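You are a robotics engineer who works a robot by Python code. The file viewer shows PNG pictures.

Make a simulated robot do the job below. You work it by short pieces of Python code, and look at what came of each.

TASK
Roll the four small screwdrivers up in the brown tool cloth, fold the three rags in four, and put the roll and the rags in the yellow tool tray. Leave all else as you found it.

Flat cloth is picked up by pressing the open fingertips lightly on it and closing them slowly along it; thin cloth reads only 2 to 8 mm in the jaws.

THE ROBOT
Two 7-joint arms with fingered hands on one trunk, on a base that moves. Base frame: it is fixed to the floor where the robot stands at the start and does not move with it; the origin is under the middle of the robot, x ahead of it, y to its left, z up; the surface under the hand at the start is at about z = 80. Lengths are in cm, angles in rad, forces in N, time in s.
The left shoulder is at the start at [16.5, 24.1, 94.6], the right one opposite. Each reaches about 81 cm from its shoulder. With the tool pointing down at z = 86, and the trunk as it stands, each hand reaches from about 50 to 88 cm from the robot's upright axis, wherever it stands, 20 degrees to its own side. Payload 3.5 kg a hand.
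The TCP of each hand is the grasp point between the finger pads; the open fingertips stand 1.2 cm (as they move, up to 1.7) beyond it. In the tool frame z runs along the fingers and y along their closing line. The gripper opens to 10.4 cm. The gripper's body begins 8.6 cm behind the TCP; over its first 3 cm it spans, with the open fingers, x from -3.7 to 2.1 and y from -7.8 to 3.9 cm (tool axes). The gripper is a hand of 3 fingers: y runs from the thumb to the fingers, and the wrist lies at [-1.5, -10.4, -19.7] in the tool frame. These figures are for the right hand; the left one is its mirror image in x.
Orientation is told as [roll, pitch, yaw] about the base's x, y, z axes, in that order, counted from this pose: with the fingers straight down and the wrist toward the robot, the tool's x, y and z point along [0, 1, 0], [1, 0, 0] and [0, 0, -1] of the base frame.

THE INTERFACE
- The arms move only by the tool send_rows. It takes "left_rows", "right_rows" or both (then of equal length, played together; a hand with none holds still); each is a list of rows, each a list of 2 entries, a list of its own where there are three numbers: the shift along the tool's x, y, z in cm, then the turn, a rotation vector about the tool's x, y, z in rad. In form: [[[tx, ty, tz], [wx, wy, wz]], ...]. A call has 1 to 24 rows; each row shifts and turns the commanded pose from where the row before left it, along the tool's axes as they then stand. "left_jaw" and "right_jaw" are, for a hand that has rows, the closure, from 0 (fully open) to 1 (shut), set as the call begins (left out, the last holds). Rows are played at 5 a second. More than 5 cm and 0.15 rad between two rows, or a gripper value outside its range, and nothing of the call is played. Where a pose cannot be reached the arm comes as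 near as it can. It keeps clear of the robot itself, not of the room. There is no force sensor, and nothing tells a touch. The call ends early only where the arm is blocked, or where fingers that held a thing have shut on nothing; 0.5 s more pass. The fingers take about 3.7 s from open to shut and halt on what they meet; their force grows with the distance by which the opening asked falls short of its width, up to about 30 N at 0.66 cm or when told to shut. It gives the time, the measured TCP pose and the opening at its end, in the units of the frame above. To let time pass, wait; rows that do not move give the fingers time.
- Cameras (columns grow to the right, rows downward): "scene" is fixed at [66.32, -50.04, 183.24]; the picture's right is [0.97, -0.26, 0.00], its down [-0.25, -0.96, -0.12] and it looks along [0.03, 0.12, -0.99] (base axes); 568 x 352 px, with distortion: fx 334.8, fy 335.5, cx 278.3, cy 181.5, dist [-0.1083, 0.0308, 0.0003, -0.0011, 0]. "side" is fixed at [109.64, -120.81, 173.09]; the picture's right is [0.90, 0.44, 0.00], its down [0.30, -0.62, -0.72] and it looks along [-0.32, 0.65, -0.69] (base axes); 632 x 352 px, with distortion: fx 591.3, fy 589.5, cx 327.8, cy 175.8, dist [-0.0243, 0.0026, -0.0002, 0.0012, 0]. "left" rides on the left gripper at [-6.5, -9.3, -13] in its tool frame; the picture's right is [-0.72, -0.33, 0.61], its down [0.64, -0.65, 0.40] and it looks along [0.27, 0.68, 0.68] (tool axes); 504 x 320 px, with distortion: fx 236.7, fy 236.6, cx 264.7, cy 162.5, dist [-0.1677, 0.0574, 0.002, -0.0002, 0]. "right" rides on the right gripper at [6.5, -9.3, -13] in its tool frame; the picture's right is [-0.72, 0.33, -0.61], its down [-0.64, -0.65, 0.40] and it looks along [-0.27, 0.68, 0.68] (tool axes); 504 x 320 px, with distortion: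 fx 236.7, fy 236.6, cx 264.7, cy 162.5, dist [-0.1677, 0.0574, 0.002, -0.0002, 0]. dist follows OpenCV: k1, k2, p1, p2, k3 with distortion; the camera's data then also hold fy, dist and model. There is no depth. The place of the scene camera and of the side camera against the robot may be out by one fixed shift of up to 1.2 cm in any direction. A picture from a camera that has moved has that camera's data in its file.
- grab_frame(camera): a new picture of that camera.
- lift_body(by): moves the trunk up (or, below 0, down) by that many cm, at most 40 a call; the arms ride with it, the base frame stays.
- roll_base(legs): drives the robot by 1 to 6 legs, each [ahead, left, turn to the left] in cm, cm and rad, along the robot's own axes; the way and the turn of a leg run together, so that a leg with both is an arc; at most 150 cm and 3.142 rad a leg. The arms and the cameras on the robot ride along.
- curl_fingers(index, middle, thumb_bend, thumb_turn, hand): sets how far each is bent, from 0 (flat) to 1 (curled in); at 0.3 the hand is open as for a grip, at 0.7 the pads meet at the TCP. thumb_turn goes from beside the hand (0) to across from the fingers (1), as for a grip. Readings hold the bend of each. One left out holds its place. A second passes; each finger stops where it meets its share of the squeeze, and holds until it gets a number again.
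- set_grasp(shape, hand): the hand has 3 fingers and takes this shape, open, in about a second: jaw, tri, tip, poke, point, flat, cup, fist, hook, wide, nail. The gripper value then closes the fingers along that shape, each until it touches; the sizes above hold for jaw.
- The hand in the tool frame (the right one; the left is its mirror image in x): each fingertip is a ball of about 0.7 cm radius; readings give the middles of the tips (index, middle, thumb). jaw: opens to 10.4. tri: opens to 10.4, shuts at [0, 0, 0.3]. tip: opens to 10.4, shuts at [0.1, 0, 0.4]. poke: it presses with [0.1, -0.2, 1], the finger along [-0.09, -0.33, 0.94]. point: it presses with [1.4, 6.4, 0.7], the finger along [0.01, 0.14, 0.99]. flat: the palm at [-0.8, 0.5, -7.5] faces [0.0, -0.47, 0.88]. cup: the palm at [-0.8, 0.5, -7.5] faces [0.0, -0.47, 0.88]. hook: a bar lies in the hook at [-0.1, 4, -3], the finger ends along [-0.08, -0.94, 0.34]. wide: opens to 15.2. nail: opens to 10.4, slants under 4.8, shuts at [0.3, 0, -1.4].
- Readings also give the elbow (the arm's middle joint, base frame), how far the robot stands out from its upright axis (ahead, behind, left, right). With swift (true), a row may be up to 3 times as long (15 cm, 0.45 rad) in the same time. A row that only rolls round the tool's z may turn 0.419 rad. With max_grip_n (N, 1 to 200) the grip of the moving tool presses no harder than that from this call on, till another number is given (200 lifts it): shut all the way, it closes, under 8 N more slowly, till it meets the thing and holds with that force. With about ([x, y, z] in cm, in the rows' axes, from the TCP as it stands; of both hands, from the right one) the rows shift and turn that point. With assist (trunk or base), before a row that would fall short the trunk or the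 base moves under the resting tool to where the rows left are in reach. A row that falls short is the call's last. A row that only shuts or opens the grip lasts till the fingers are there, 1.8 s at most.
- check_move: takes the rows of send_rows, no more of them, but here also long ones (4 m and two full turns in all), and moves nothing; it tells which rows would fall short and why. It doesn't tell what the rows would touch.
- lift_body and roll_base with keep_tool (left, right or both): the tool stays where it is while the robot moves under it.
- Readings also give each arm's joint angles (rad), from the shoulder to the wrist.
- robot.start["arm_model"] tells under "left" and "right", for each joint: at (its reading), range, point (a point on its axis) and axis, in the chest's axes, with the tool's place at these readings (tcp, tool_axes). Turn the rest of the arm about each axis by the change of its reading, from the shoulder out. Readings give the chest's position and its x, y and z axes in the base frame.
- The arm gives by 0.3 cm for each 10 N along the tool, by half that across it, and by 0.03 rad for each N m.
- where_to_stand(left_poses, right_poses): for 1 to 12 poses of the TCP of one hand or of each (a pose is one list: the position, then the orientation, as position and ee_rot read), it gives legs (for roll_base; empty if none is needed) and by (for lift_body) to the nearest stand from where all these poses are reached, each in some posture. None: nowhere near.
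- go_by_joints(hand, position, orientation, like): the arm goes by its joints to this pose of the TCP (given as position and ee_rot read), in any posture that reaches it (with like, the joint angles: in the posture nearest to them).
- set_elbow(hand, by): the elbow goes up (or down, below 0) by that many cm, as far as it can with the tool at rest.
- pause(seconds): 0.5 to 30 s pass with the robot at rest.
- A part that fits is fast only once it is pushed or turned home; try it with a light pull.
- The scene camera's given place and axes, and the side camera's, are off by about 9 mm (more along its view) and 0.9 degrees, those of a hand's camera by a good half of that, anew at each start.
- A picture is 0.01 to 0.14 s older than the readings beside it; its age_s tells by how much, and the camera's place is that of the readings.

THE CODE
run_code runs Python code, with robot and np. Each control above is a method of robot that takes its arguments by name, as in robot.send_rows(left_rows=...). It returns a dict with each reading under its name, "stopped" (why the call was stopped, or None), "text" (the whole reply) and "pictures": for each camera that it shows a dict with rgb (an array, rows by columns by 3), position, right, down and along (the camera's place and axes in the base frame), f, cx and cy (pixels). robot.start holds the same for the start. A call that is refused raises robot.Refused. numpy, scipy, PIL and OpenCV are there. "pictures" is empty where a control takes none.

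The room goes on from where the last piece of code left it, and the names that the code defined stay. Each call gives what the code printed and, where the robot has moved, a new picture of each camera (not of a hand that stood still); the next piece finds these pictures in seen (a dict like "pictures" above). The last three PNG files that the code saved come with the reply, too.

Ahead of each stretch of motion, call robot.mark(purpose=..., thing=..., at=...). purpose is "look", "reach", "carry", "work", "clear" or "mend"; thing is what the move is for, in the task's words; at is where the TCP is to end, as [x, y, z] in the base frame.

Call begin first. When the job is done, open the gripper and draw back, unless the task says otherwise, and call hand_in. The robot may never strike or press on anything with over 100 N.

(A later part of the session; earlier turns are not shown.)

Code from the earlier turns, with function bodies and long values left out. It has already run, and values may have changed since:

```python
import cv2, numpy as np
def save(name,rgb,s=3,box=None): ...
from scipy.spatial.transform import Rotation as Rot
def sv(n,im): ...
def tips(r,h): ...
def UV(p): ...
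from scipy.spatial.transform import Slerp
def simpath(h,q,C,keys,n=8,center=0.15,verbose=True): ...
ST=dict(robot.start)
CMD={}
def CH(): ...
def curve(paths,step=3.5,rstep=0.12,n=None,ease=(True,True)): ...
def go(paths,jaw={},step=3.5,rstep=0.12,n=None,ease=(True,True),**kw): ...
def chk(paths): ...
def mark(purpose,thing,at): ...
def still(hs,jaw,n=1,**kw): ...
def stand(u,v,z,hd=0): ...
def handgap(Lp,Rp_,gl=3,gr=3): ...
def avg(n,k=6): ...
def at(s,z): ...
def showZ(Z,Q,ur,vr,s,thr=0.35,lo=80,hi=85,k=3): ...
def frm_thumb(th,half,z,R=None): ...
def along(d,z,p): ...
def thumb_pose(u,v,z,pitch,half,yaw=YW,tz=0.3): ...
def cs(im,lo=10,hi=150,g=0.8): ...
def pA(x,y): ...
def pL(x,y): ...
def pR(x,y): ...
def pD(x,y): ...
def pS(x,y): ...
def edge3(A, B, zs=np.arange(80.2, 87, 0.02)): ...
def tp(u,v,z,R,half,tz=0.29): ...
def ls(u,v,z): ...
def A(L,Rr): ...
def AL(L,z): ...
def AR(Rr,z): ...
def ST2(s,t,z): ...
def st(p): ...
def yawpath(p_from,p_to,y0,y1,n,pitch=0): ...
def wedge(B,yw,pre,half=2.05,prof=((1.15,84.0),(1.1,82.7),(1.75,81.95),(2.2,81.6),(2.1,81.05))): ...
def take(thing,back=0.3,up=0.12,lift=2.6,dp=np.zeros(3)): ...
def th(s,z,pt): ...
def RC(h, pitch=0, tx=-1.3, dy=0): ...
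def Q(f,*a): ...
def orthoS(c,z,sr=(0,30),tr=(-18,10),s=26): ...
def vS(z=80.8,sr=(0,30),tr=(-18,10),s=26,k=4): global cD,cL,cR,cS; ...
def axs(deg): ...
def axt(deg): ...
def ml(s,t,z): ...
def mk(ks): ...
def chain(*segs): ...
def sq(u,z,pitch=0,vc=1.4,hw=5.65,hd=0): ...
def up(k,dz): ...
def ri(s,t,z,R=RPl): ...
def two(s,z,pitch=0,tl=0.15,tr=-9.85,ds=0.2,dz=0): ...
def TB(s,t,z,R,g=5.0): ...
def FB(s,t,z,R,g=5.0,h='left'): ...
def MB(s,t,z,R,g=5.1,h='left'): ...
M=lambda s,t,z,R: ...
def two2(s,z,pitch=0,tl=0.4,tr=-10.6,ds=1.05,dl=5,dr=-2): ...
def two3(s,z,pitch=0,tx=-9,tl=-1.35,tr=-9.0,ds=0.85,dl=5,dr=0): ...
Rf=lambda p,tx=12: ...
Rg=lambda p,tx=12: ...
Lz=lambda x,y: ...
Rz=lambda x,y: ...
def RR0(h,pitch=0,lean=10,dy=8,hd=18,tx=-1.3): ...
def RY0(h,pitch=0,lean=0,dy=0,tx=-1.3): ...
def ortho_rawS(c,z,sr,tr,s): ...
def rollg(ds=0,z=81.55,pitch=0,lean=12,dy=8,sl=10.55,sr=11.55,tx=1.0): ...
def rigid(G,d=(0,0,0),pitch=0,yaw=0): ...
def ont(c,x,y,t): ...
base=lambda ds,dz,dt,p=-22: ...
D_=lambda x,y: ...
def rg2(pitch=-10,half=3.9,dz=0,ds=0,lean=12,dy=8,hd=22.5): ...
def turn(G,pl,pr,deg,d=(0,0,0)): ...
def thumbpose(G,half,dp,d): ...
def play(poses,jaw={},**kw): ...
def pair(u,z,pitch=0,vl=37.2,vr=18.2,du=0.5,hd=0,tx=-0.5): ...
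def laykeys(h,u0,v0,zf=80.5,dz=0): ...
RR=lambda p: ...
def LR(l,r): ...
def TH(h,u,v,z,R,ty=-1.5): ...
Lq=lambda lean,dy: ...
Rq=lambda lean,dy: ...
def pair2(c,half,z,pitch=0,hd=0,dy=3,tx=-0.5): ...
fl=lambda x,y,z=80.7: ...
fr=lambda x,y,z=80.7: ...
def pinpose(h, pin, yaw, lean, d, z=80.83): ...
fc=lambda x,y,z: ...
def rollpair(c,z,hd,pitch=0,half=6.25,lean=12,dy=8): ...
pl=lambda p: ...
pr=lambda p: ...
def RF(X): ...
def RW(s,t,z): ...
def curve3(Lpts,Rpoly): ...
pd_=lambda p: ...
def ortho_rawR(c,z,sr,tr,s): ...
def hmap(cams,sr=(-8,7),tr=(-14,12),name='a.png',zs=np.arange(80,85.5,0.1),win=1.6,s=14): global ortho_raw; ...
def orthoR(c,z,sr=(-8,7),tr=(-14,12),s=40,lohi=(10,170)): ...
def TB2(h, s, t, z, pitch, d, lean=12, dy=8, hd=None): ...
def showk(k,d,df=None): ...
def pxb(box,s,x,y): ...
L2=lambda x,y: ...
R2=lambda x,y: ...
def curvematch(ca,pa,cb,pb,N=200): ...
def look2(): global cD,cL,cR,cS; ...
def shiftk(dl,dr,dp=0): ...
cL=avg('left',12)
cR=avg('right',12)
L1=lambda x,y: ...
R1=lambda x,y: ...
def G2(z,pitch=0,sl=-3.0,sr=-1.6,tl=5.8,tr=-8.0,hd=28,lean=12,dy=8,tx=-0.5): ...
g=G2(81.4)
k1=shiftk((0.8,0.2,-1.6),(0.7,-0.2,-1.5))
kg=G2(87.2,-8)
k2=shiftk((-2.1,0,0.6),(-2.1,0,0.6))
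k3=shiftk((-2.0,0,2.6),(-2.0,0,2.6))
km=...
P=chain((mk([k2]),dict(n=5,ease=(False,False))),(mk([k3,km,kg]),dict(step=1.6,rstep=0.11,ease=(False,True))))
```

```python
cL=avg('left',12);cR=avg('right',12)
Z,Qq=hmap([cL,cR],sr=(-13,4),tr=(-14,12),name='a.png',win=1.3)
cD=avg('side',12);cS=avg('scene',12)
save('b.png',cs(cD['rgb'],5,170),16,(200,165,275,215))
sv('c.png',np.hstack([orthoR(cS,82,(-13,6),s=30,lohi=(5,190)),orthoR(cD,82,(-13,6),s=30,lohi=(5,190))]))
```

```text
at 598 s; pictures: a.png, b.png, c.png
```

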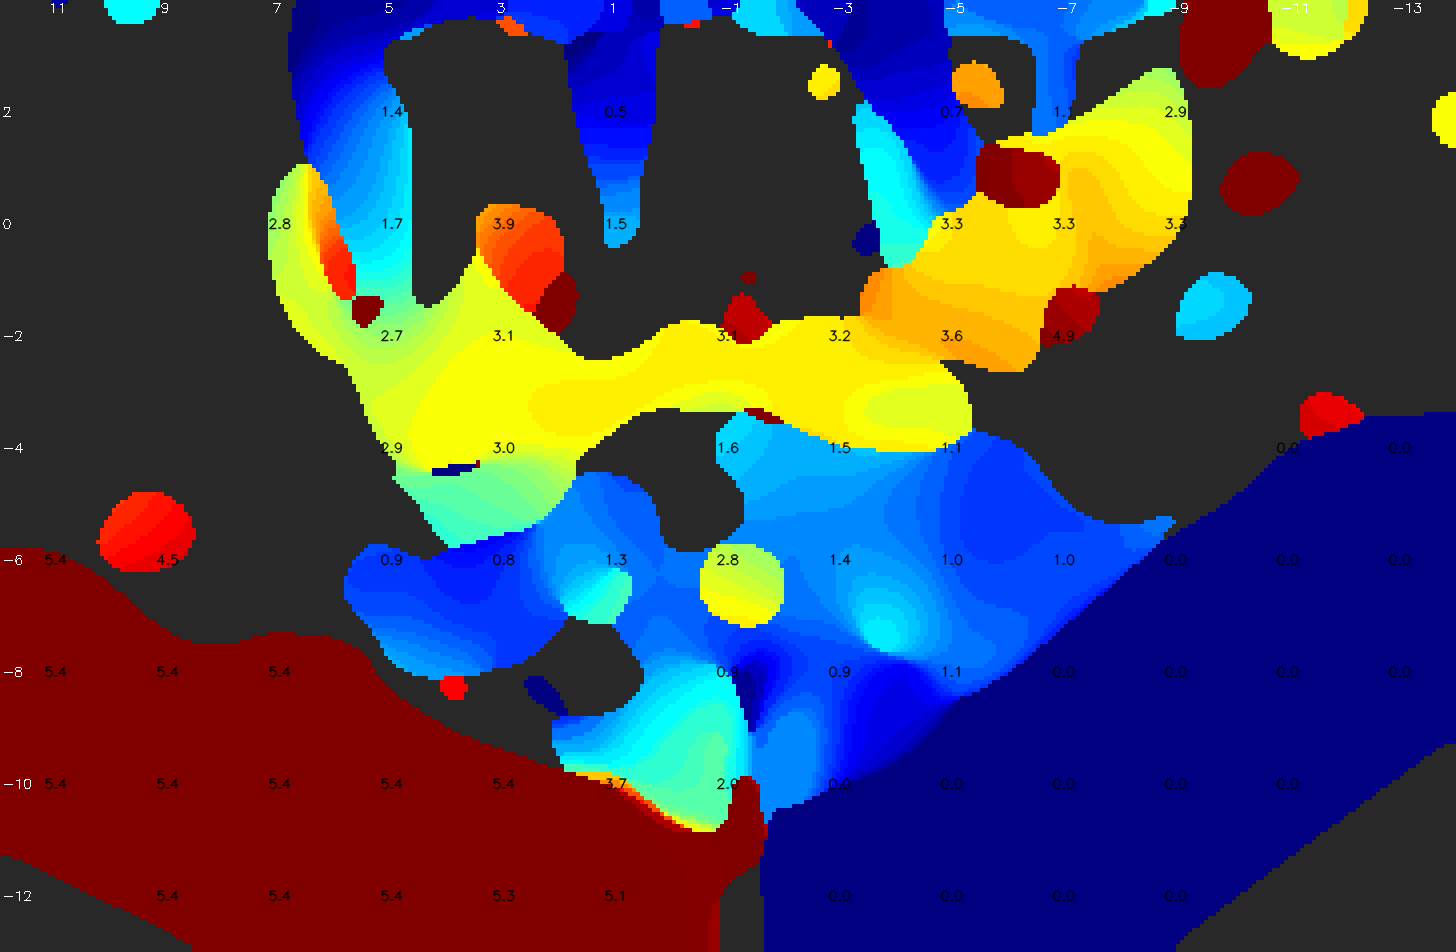

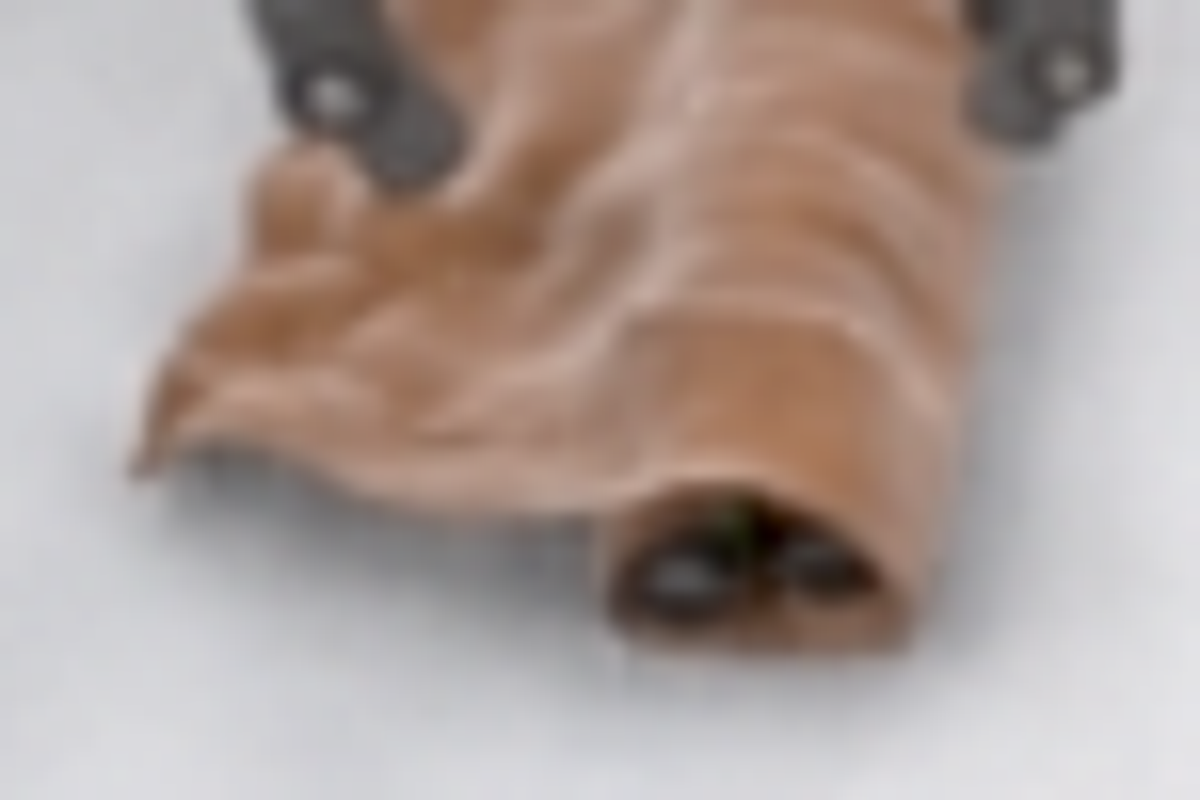

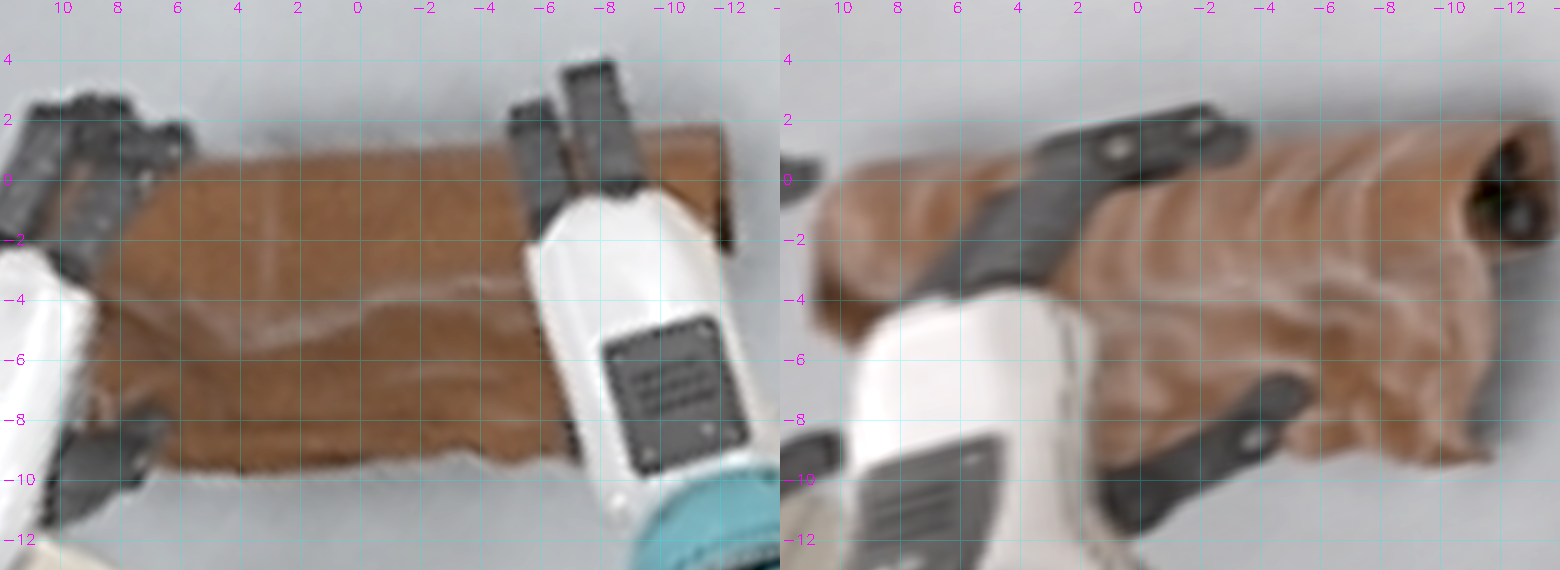

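```python
def showreal(k):
    for h in k: print('  ',h,[RF(k[h][0]+k[h][1]@np.array(t)).tolist() for t in ST[h+'_fingertips']])
g=G2(81.45,0,sl=-2.55,sr=-1.15,tl=5.8,tr=-7.9,tx=-0.3);showreal(g)
g1=G2(84.2,-3,sl=-2.55,sr=-1.15,tl=5.8,tr=-7.9,tx=-0.3);showreal(g1)
print(ST['left_fingertips'],ST['right_fingertips'])
P=curve(mk([g1,g]),step=1.3);ok='every row' in chk(P)['text'];print(len(P['left']),handgap(g['left'],g['right'],4.5,4))
```

```text
left [[2.01, 4.8, 81.33], [2.16, 6.48, 81.04], [-7.21, 5.96, 81.04]]
   right [[2.73, -6.39, 81.34], [3.05, -8.01, 81.01], [-5.22, -8.7, 80.98]]
   left [[2.01, 4.8, 84.31], [2.18, 6.48, 84.04], [-7.18, 5.96, 83.54]]
   right [[2.73, -6.39, 84.29], [3.06, -8.01, 83.98], [-5.19, -8.7, 83.52]]
[[-0.63, 4.61, 0.42], [1.08, 4.64, 0.35], [-0.09, -4.67, 0.28]] [[0.62, 4.1, 0.39], [-1.06, 4.07, 0.37], [-0.02, -4.16, 0.33]]
every row is in reach
left fingertips at the last pose, as now bent (base frame): [[49.6, -31.4, 81.3], [49.2, -29.8, 81.0], [40.5, -33.3, 81.0]]
right fingertips at the last pose, as now bent (base frame): [[53.9, -41.8, 81.3], [54.7, -43.3, 81.0], [47.1, -46.6, 81.0]]
7 (3.9, 13, 13)
at 598 s; pictures: scene, side
```

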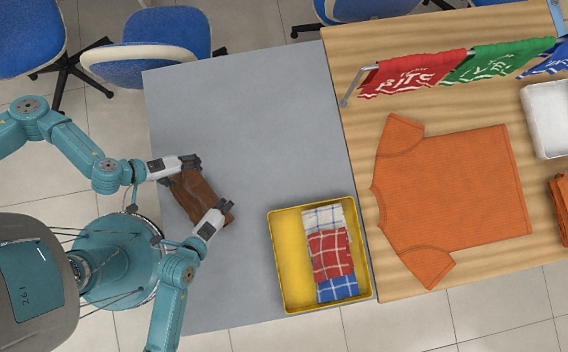

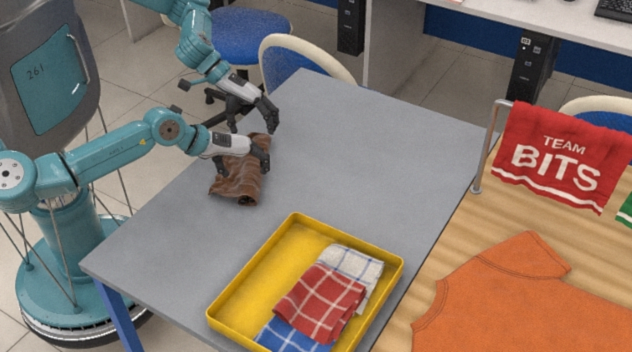

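```python
kw=dict(sl=-2.1,sr=-0.75,tl=5.8,tr=-7.8,tx=-0.3)
g=G2(81.47,0,**kw);g1=G2(84.2,-3,**kw)
mark('reach','the roll',g['right'][0])
r=go(mk([g1,g]),step=1.3)
def look3(box=(195,110,300,215),sb=(135,240,150,255)):
    global cL,cR,cS,cD
    cL=avg('left');cR=avg('right')
    sv('a.png',np.hstack([cv2.resize(cs(cL['rgb'][60:320,180:504],5,150),None,fx=3,fy=3,interpolation=cv2.INTER_CUBIC),cv2.resize(cs(cR['rgb'][60:320,0:320],5,180),None,fx=3,fy=3,interpolation=cv2.INTER_CUBIC)]))
    cS=avg('scene');cD=avg('side')
    sv('b.png',np.hstack([cv2.resize(cs(cS['rgb'][sb[0]:sb[1],sb[2]:sb[3]],5,190),(900,900),interpolation=cv2.INTER_CUBIC),cv2.resize(cs(cD['rgb'][box[1]:box[3],box[0]:box[2]],5,190),(900,900),interpolation=cv2.INTER_CUBIC)]))
    for h in ('left','right'): print(h,ST[h+'_grip_width'],[RF(t).tolist() for t in tips(ST,h)],'err',(np.array(ST[h+'_position'])-CMD[h][0]).round(2))
    print(ST['stopped'])
look3()
```

```text
left 7.71 [[2.45, 4.79, 81.31], [2.6, 6.47, 81.02], [-6.77, 5.98, 81.04]] err [-0.01  0.   -0.03]
right 6.61 [[3.11, -6.25, 81.39], [3.43, -7.87, 81.06], [-4.83, -8.6, 81.05]] err [-0.02  0.01  0.04]
None
at 600 s; pictures: scene, right, left, side, a.png, b.png
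```

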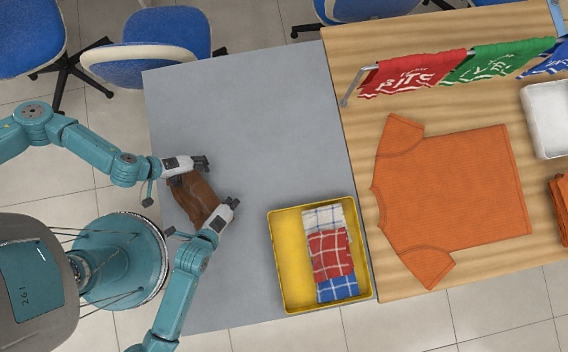

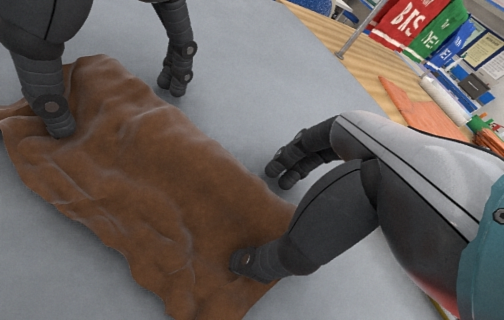

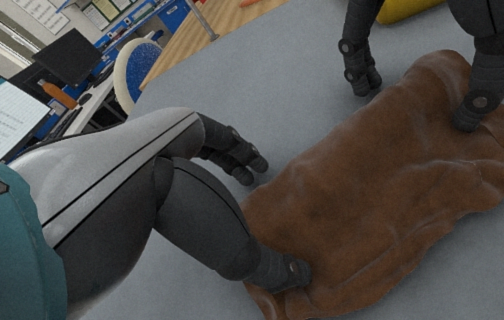

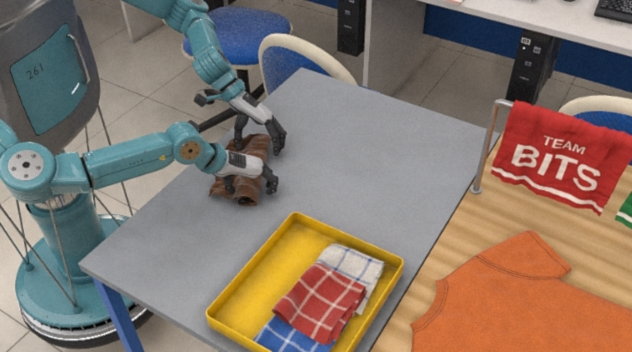

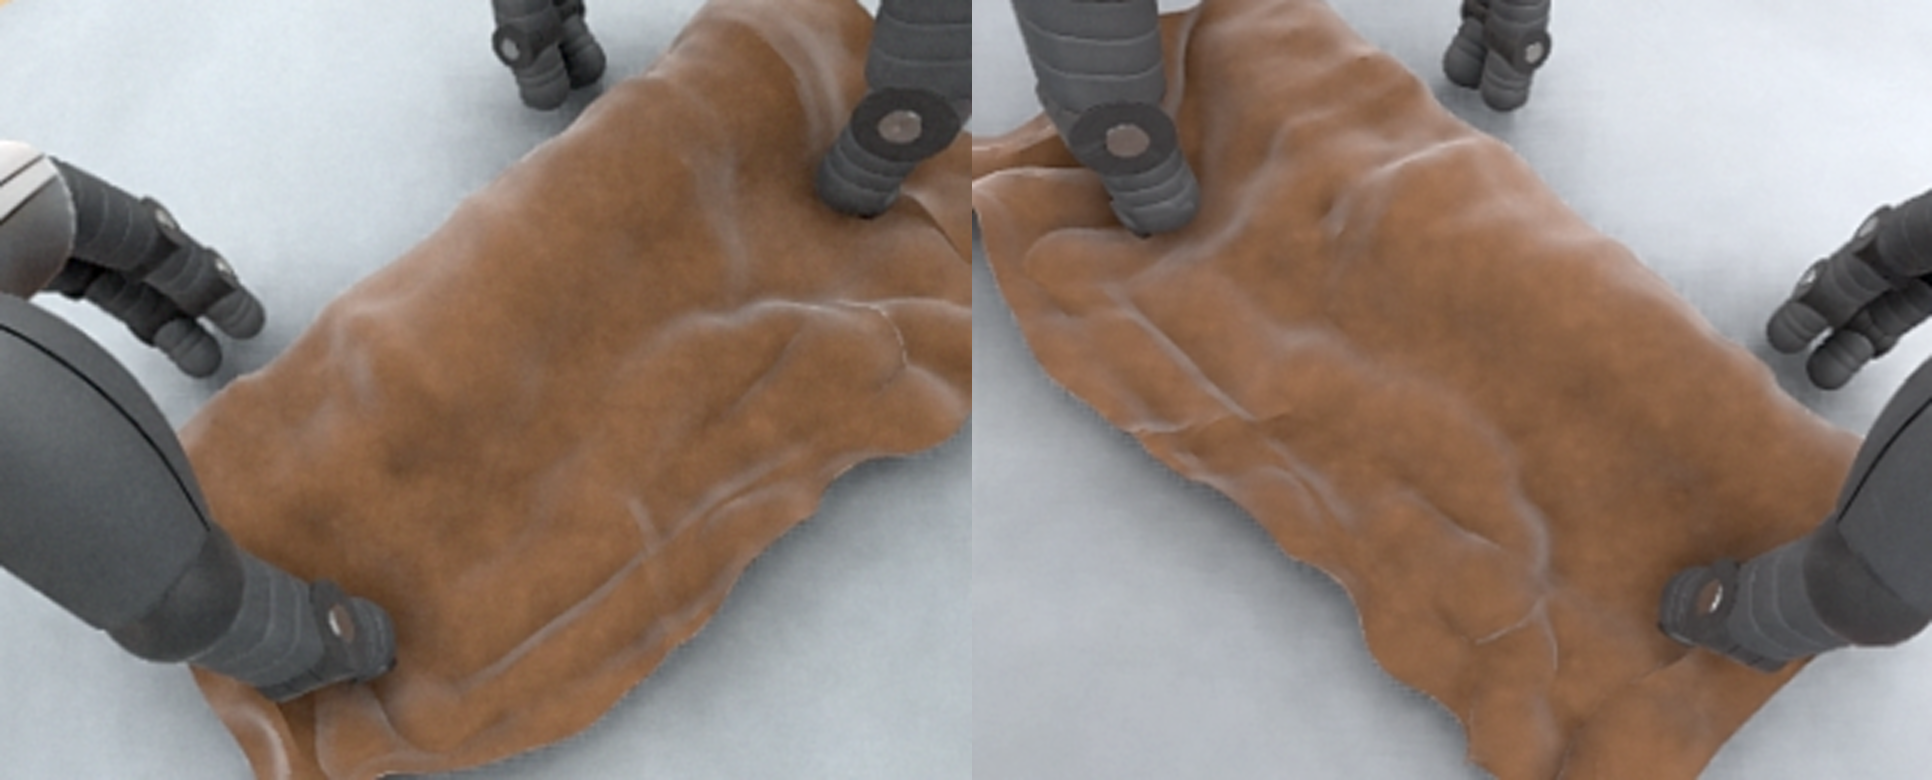

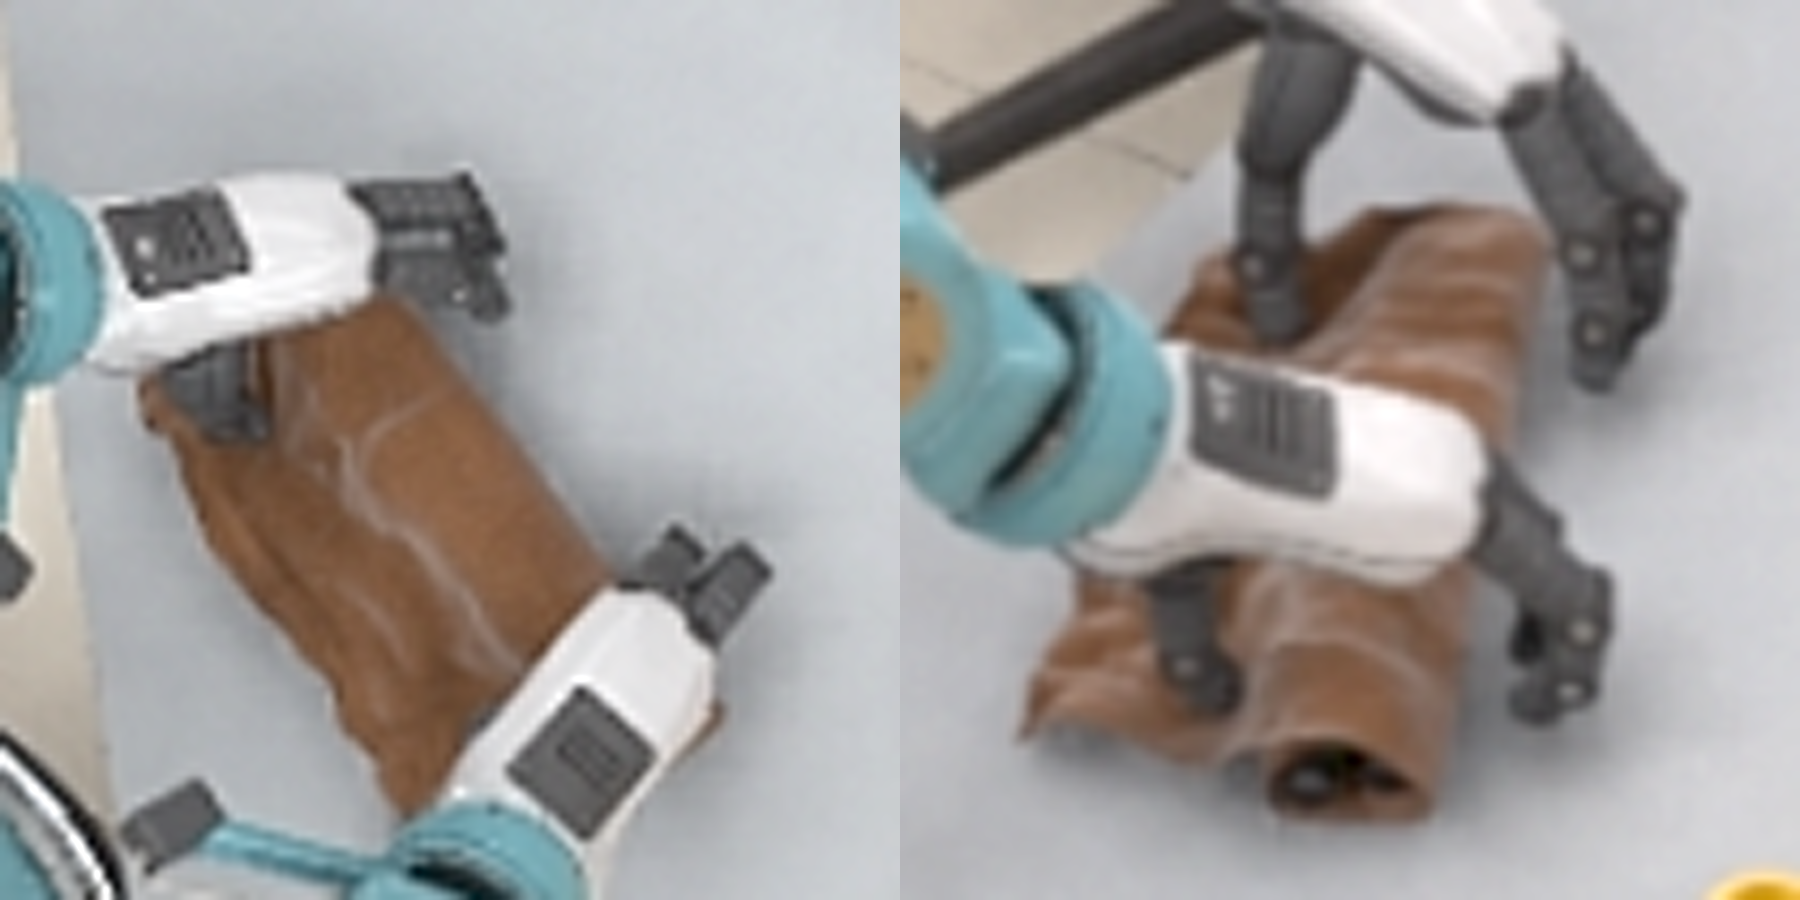

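```python
mark('work','grip the roll',g['right'][0])
prof=[.2,.4,.6,.8,1,1,1]
r=play({h:[(CMD[h][0]-CMD[h][1][:,1]*[1,1,0]*c*f,CMD[h][1]) for f in prof] for h,c in (('left',0.3),('right',0.3))},{'left':0.61,'right':0.63},max_grip_n=6)
look3()
```

```text
left 3.89 [[0.06, 5.02, 81.26], [0.23, 6.7, 81.02], [-5.05, 5.94, 81.06]] err [ 0.01  0.06 -0.03]
right 3.62 [[1.27, -6.63, 81.3], [1.76, -8.27, 80.96], [-3.5, -8.34, 81.14]] err [0.01 0.04 0.03]
None
at 602 s; pictures: scene, right, left, side, a.png, b.png
```

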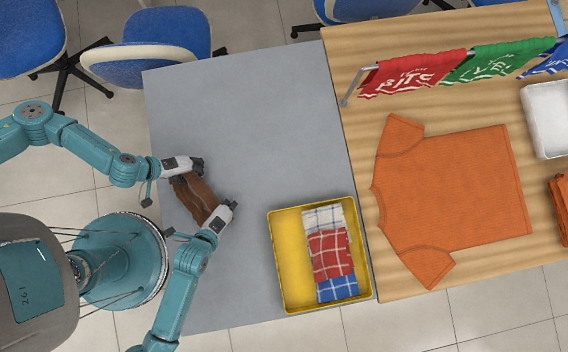

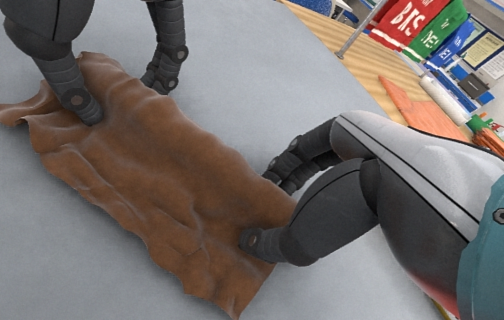

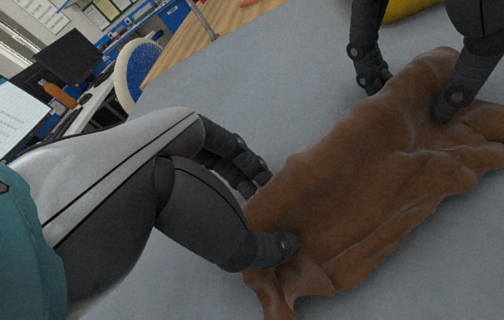

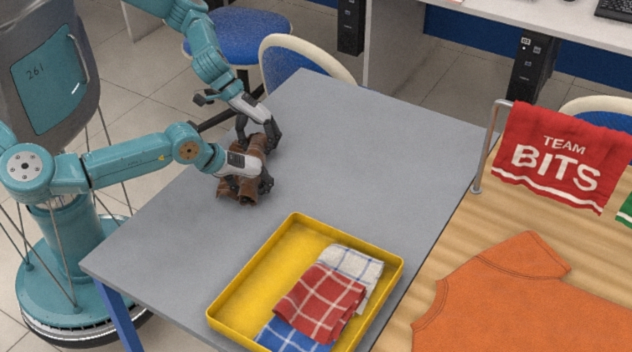

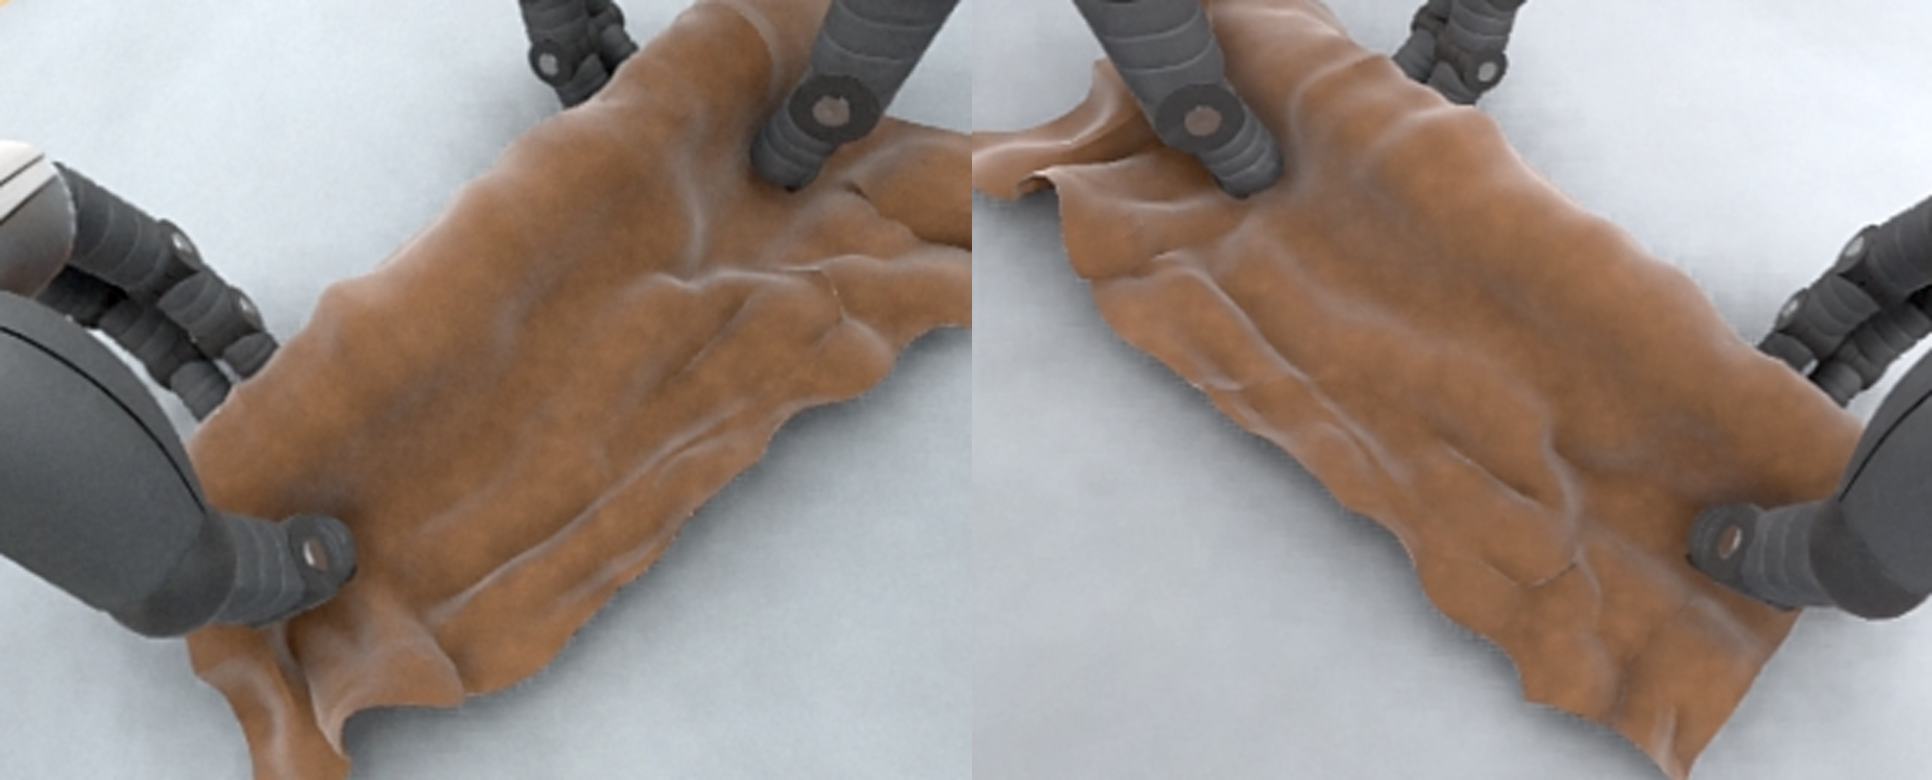

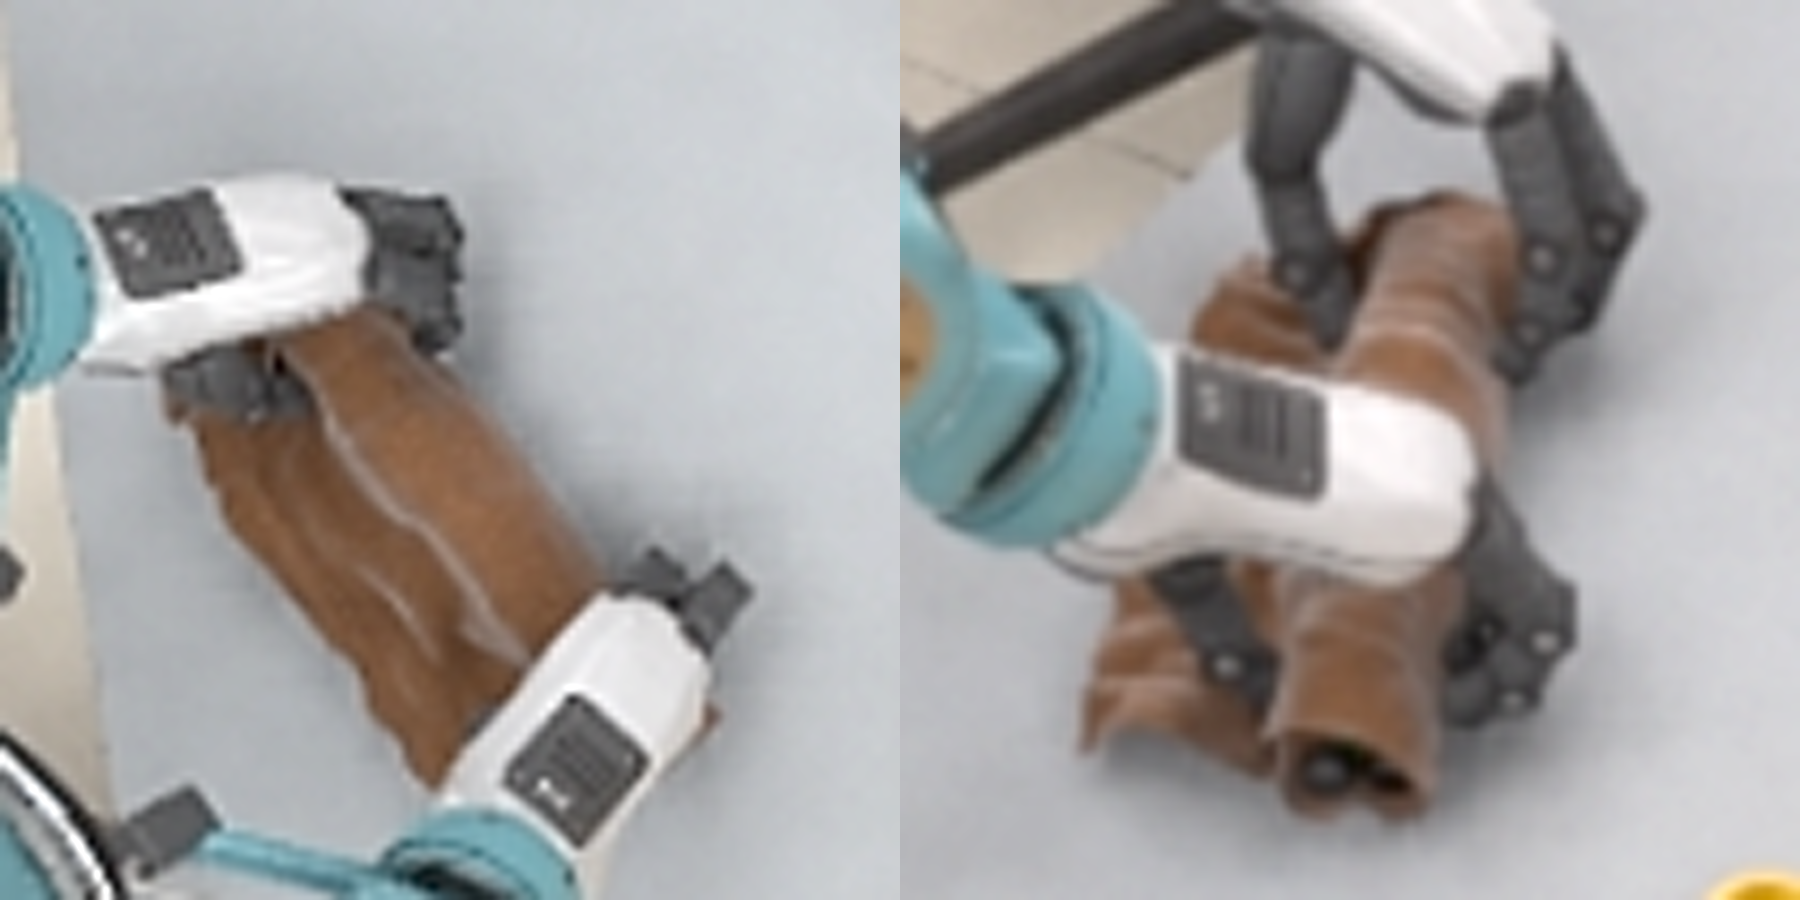

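```python
r=still(('left','right'),0.78,5,max_grip_n=6)
look3()
```

```text
left 3.65 [[0.03, 5.02, 81.3], [0.05, 6.68, 81.11], [-4.85, 5.98, 81.1]] err [-0.01  0.05  0.01]
right 3.22 [[1.2, -6.69, 81.33], [1.51, -8.39, 80.99], [-3.49, -8.3, 81.07]] err [-0.    0.01  0.09]
None
at 604 s; pictures: scene, right, side, a.png, b.png
```

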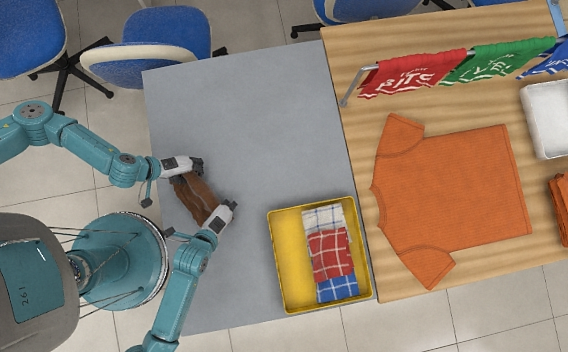

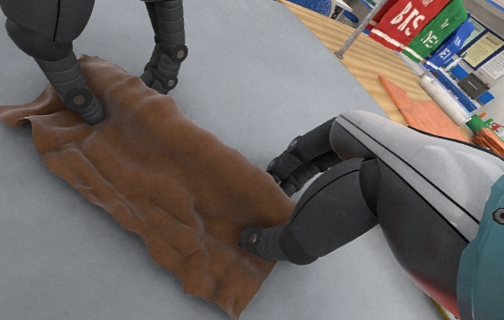

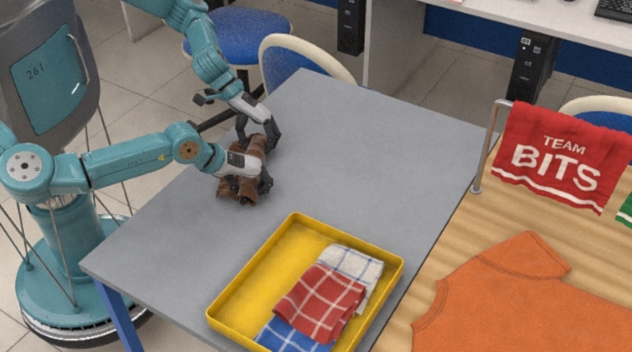

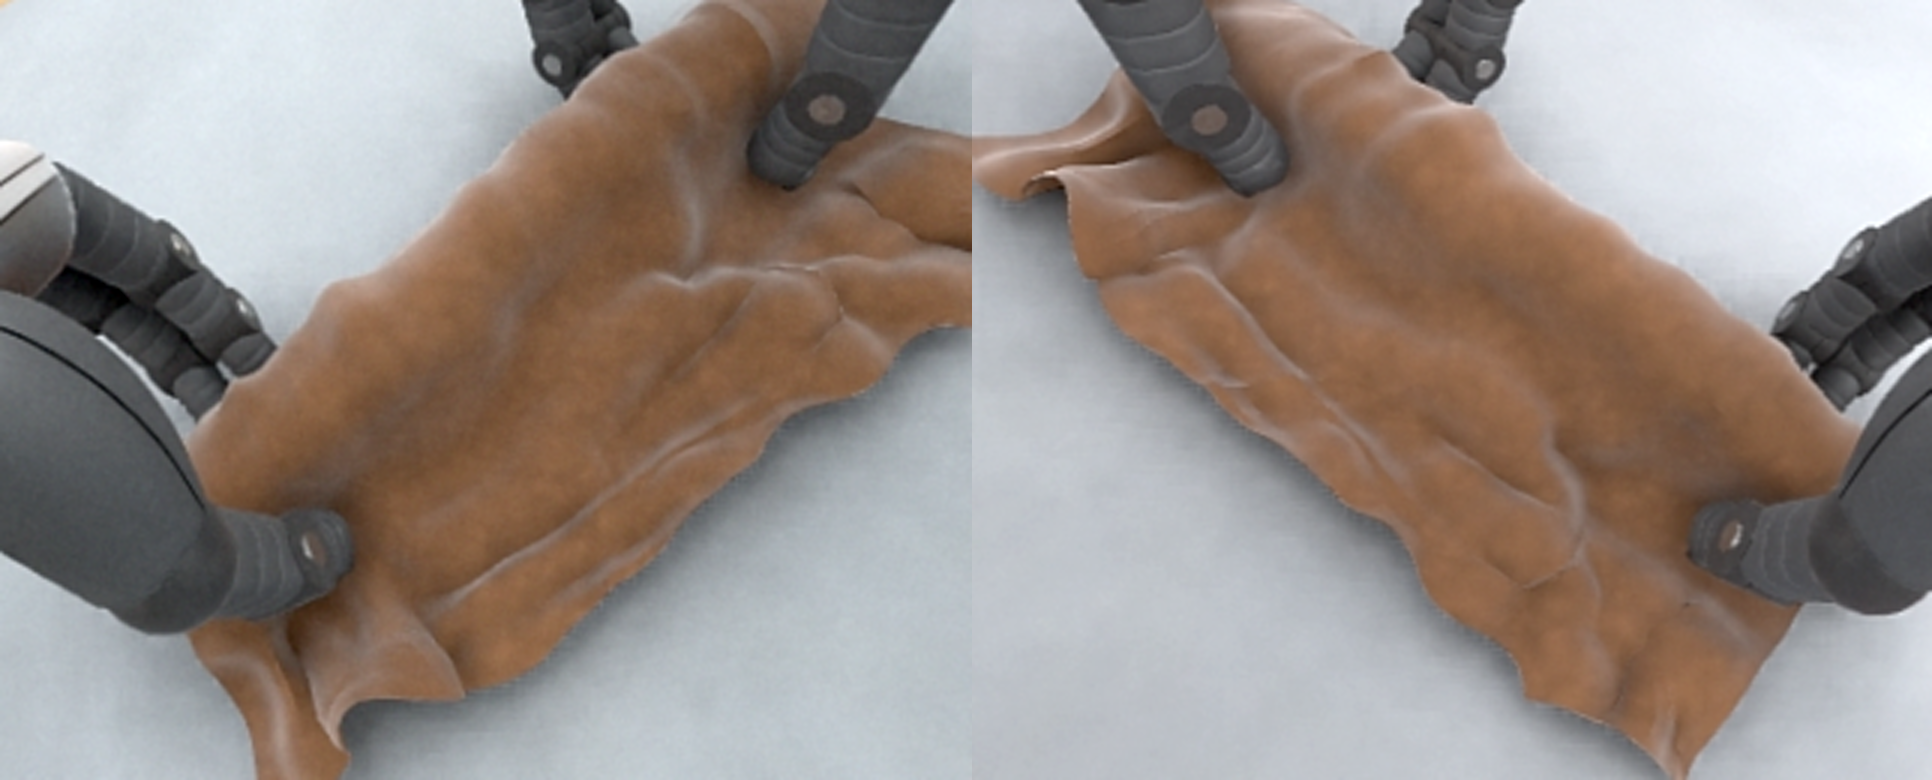

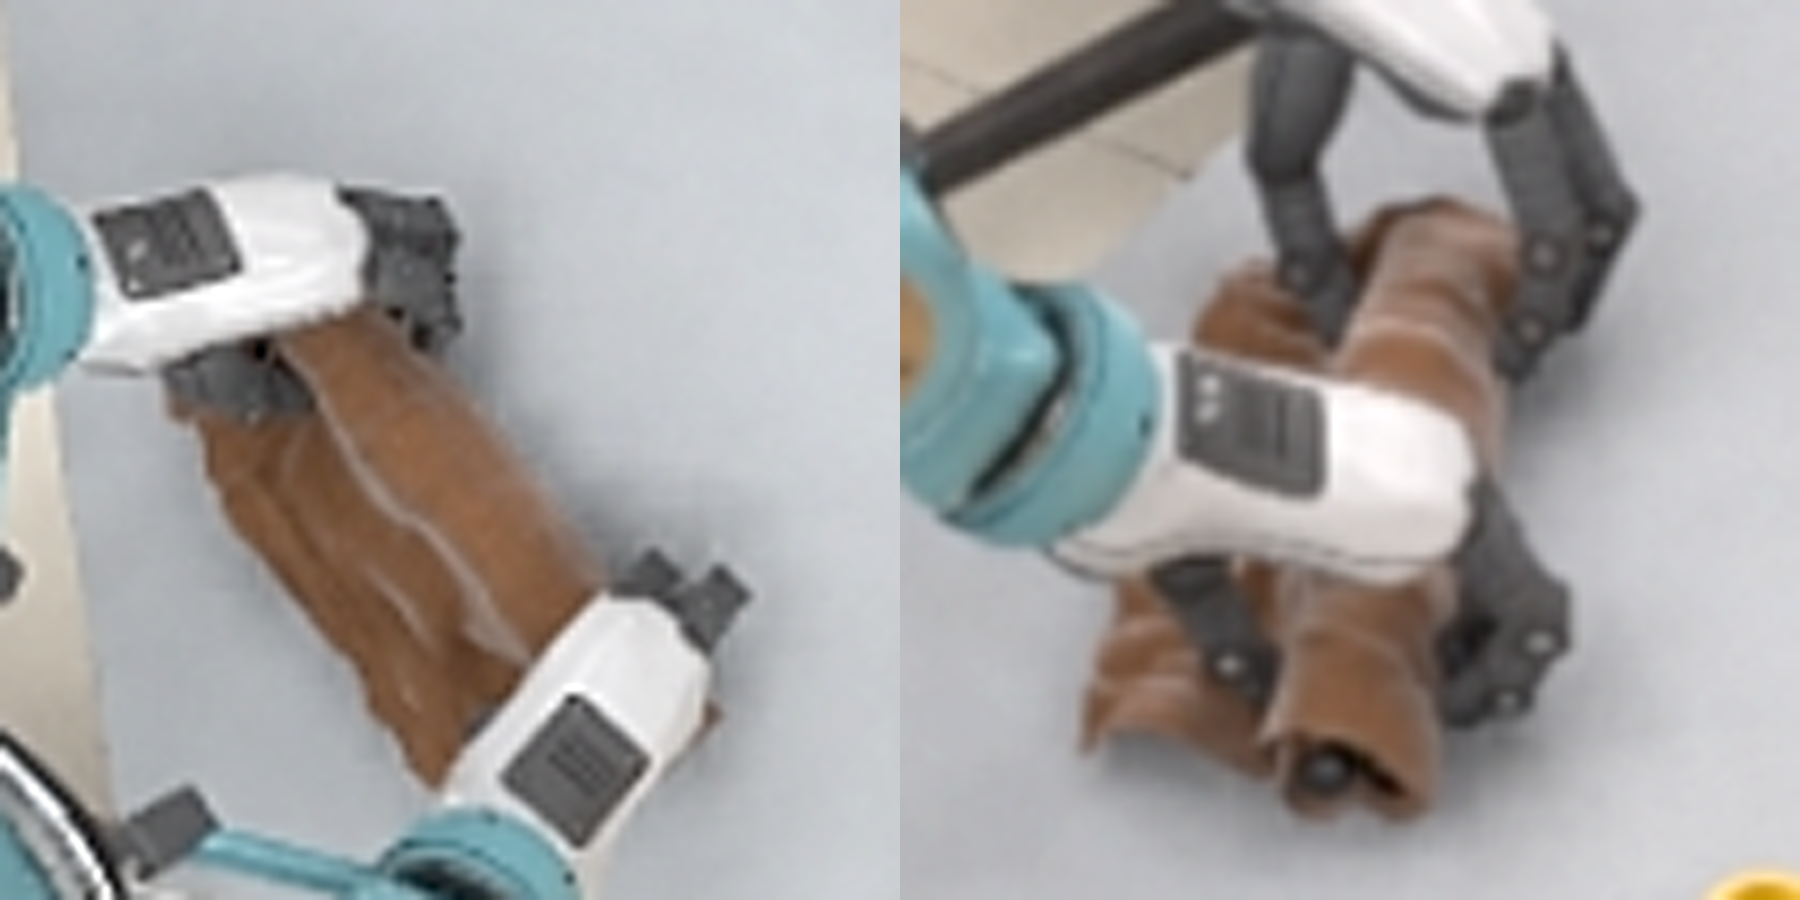

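```python
G0={h:CMD[h] for h in ('left','right')}
k1=rigid(G0,(0,0,2.5),0)
mark('carry','the roll',k1['right'][0])
r=go(mk([k1]),{'left':1,'right':1},step=0.6,max_grip_n=6)
look3()
```

```text
STOPPED stopped in row 7 (left hand): the held thing left the tool; the commanded pose is now the measured one
left 1.59 [[-0.94, 5.05, 83.71], [-0.57, 6.67, 83.41], [-3.92, 5.9, 83.55]] err [0. 0. 0.]
right 2.03 [[0.33, -6.8, 83.79], [0.92, -8.44, 83.53], [-2.35, -8.06, 83.72]] err [0. 0. 0.]
stopped in row 7 (left hand): the held thing left the tool; the commanded pose is now the measured one
at 607 s; pictures: scene, right, left, side, a.png, b.png
```

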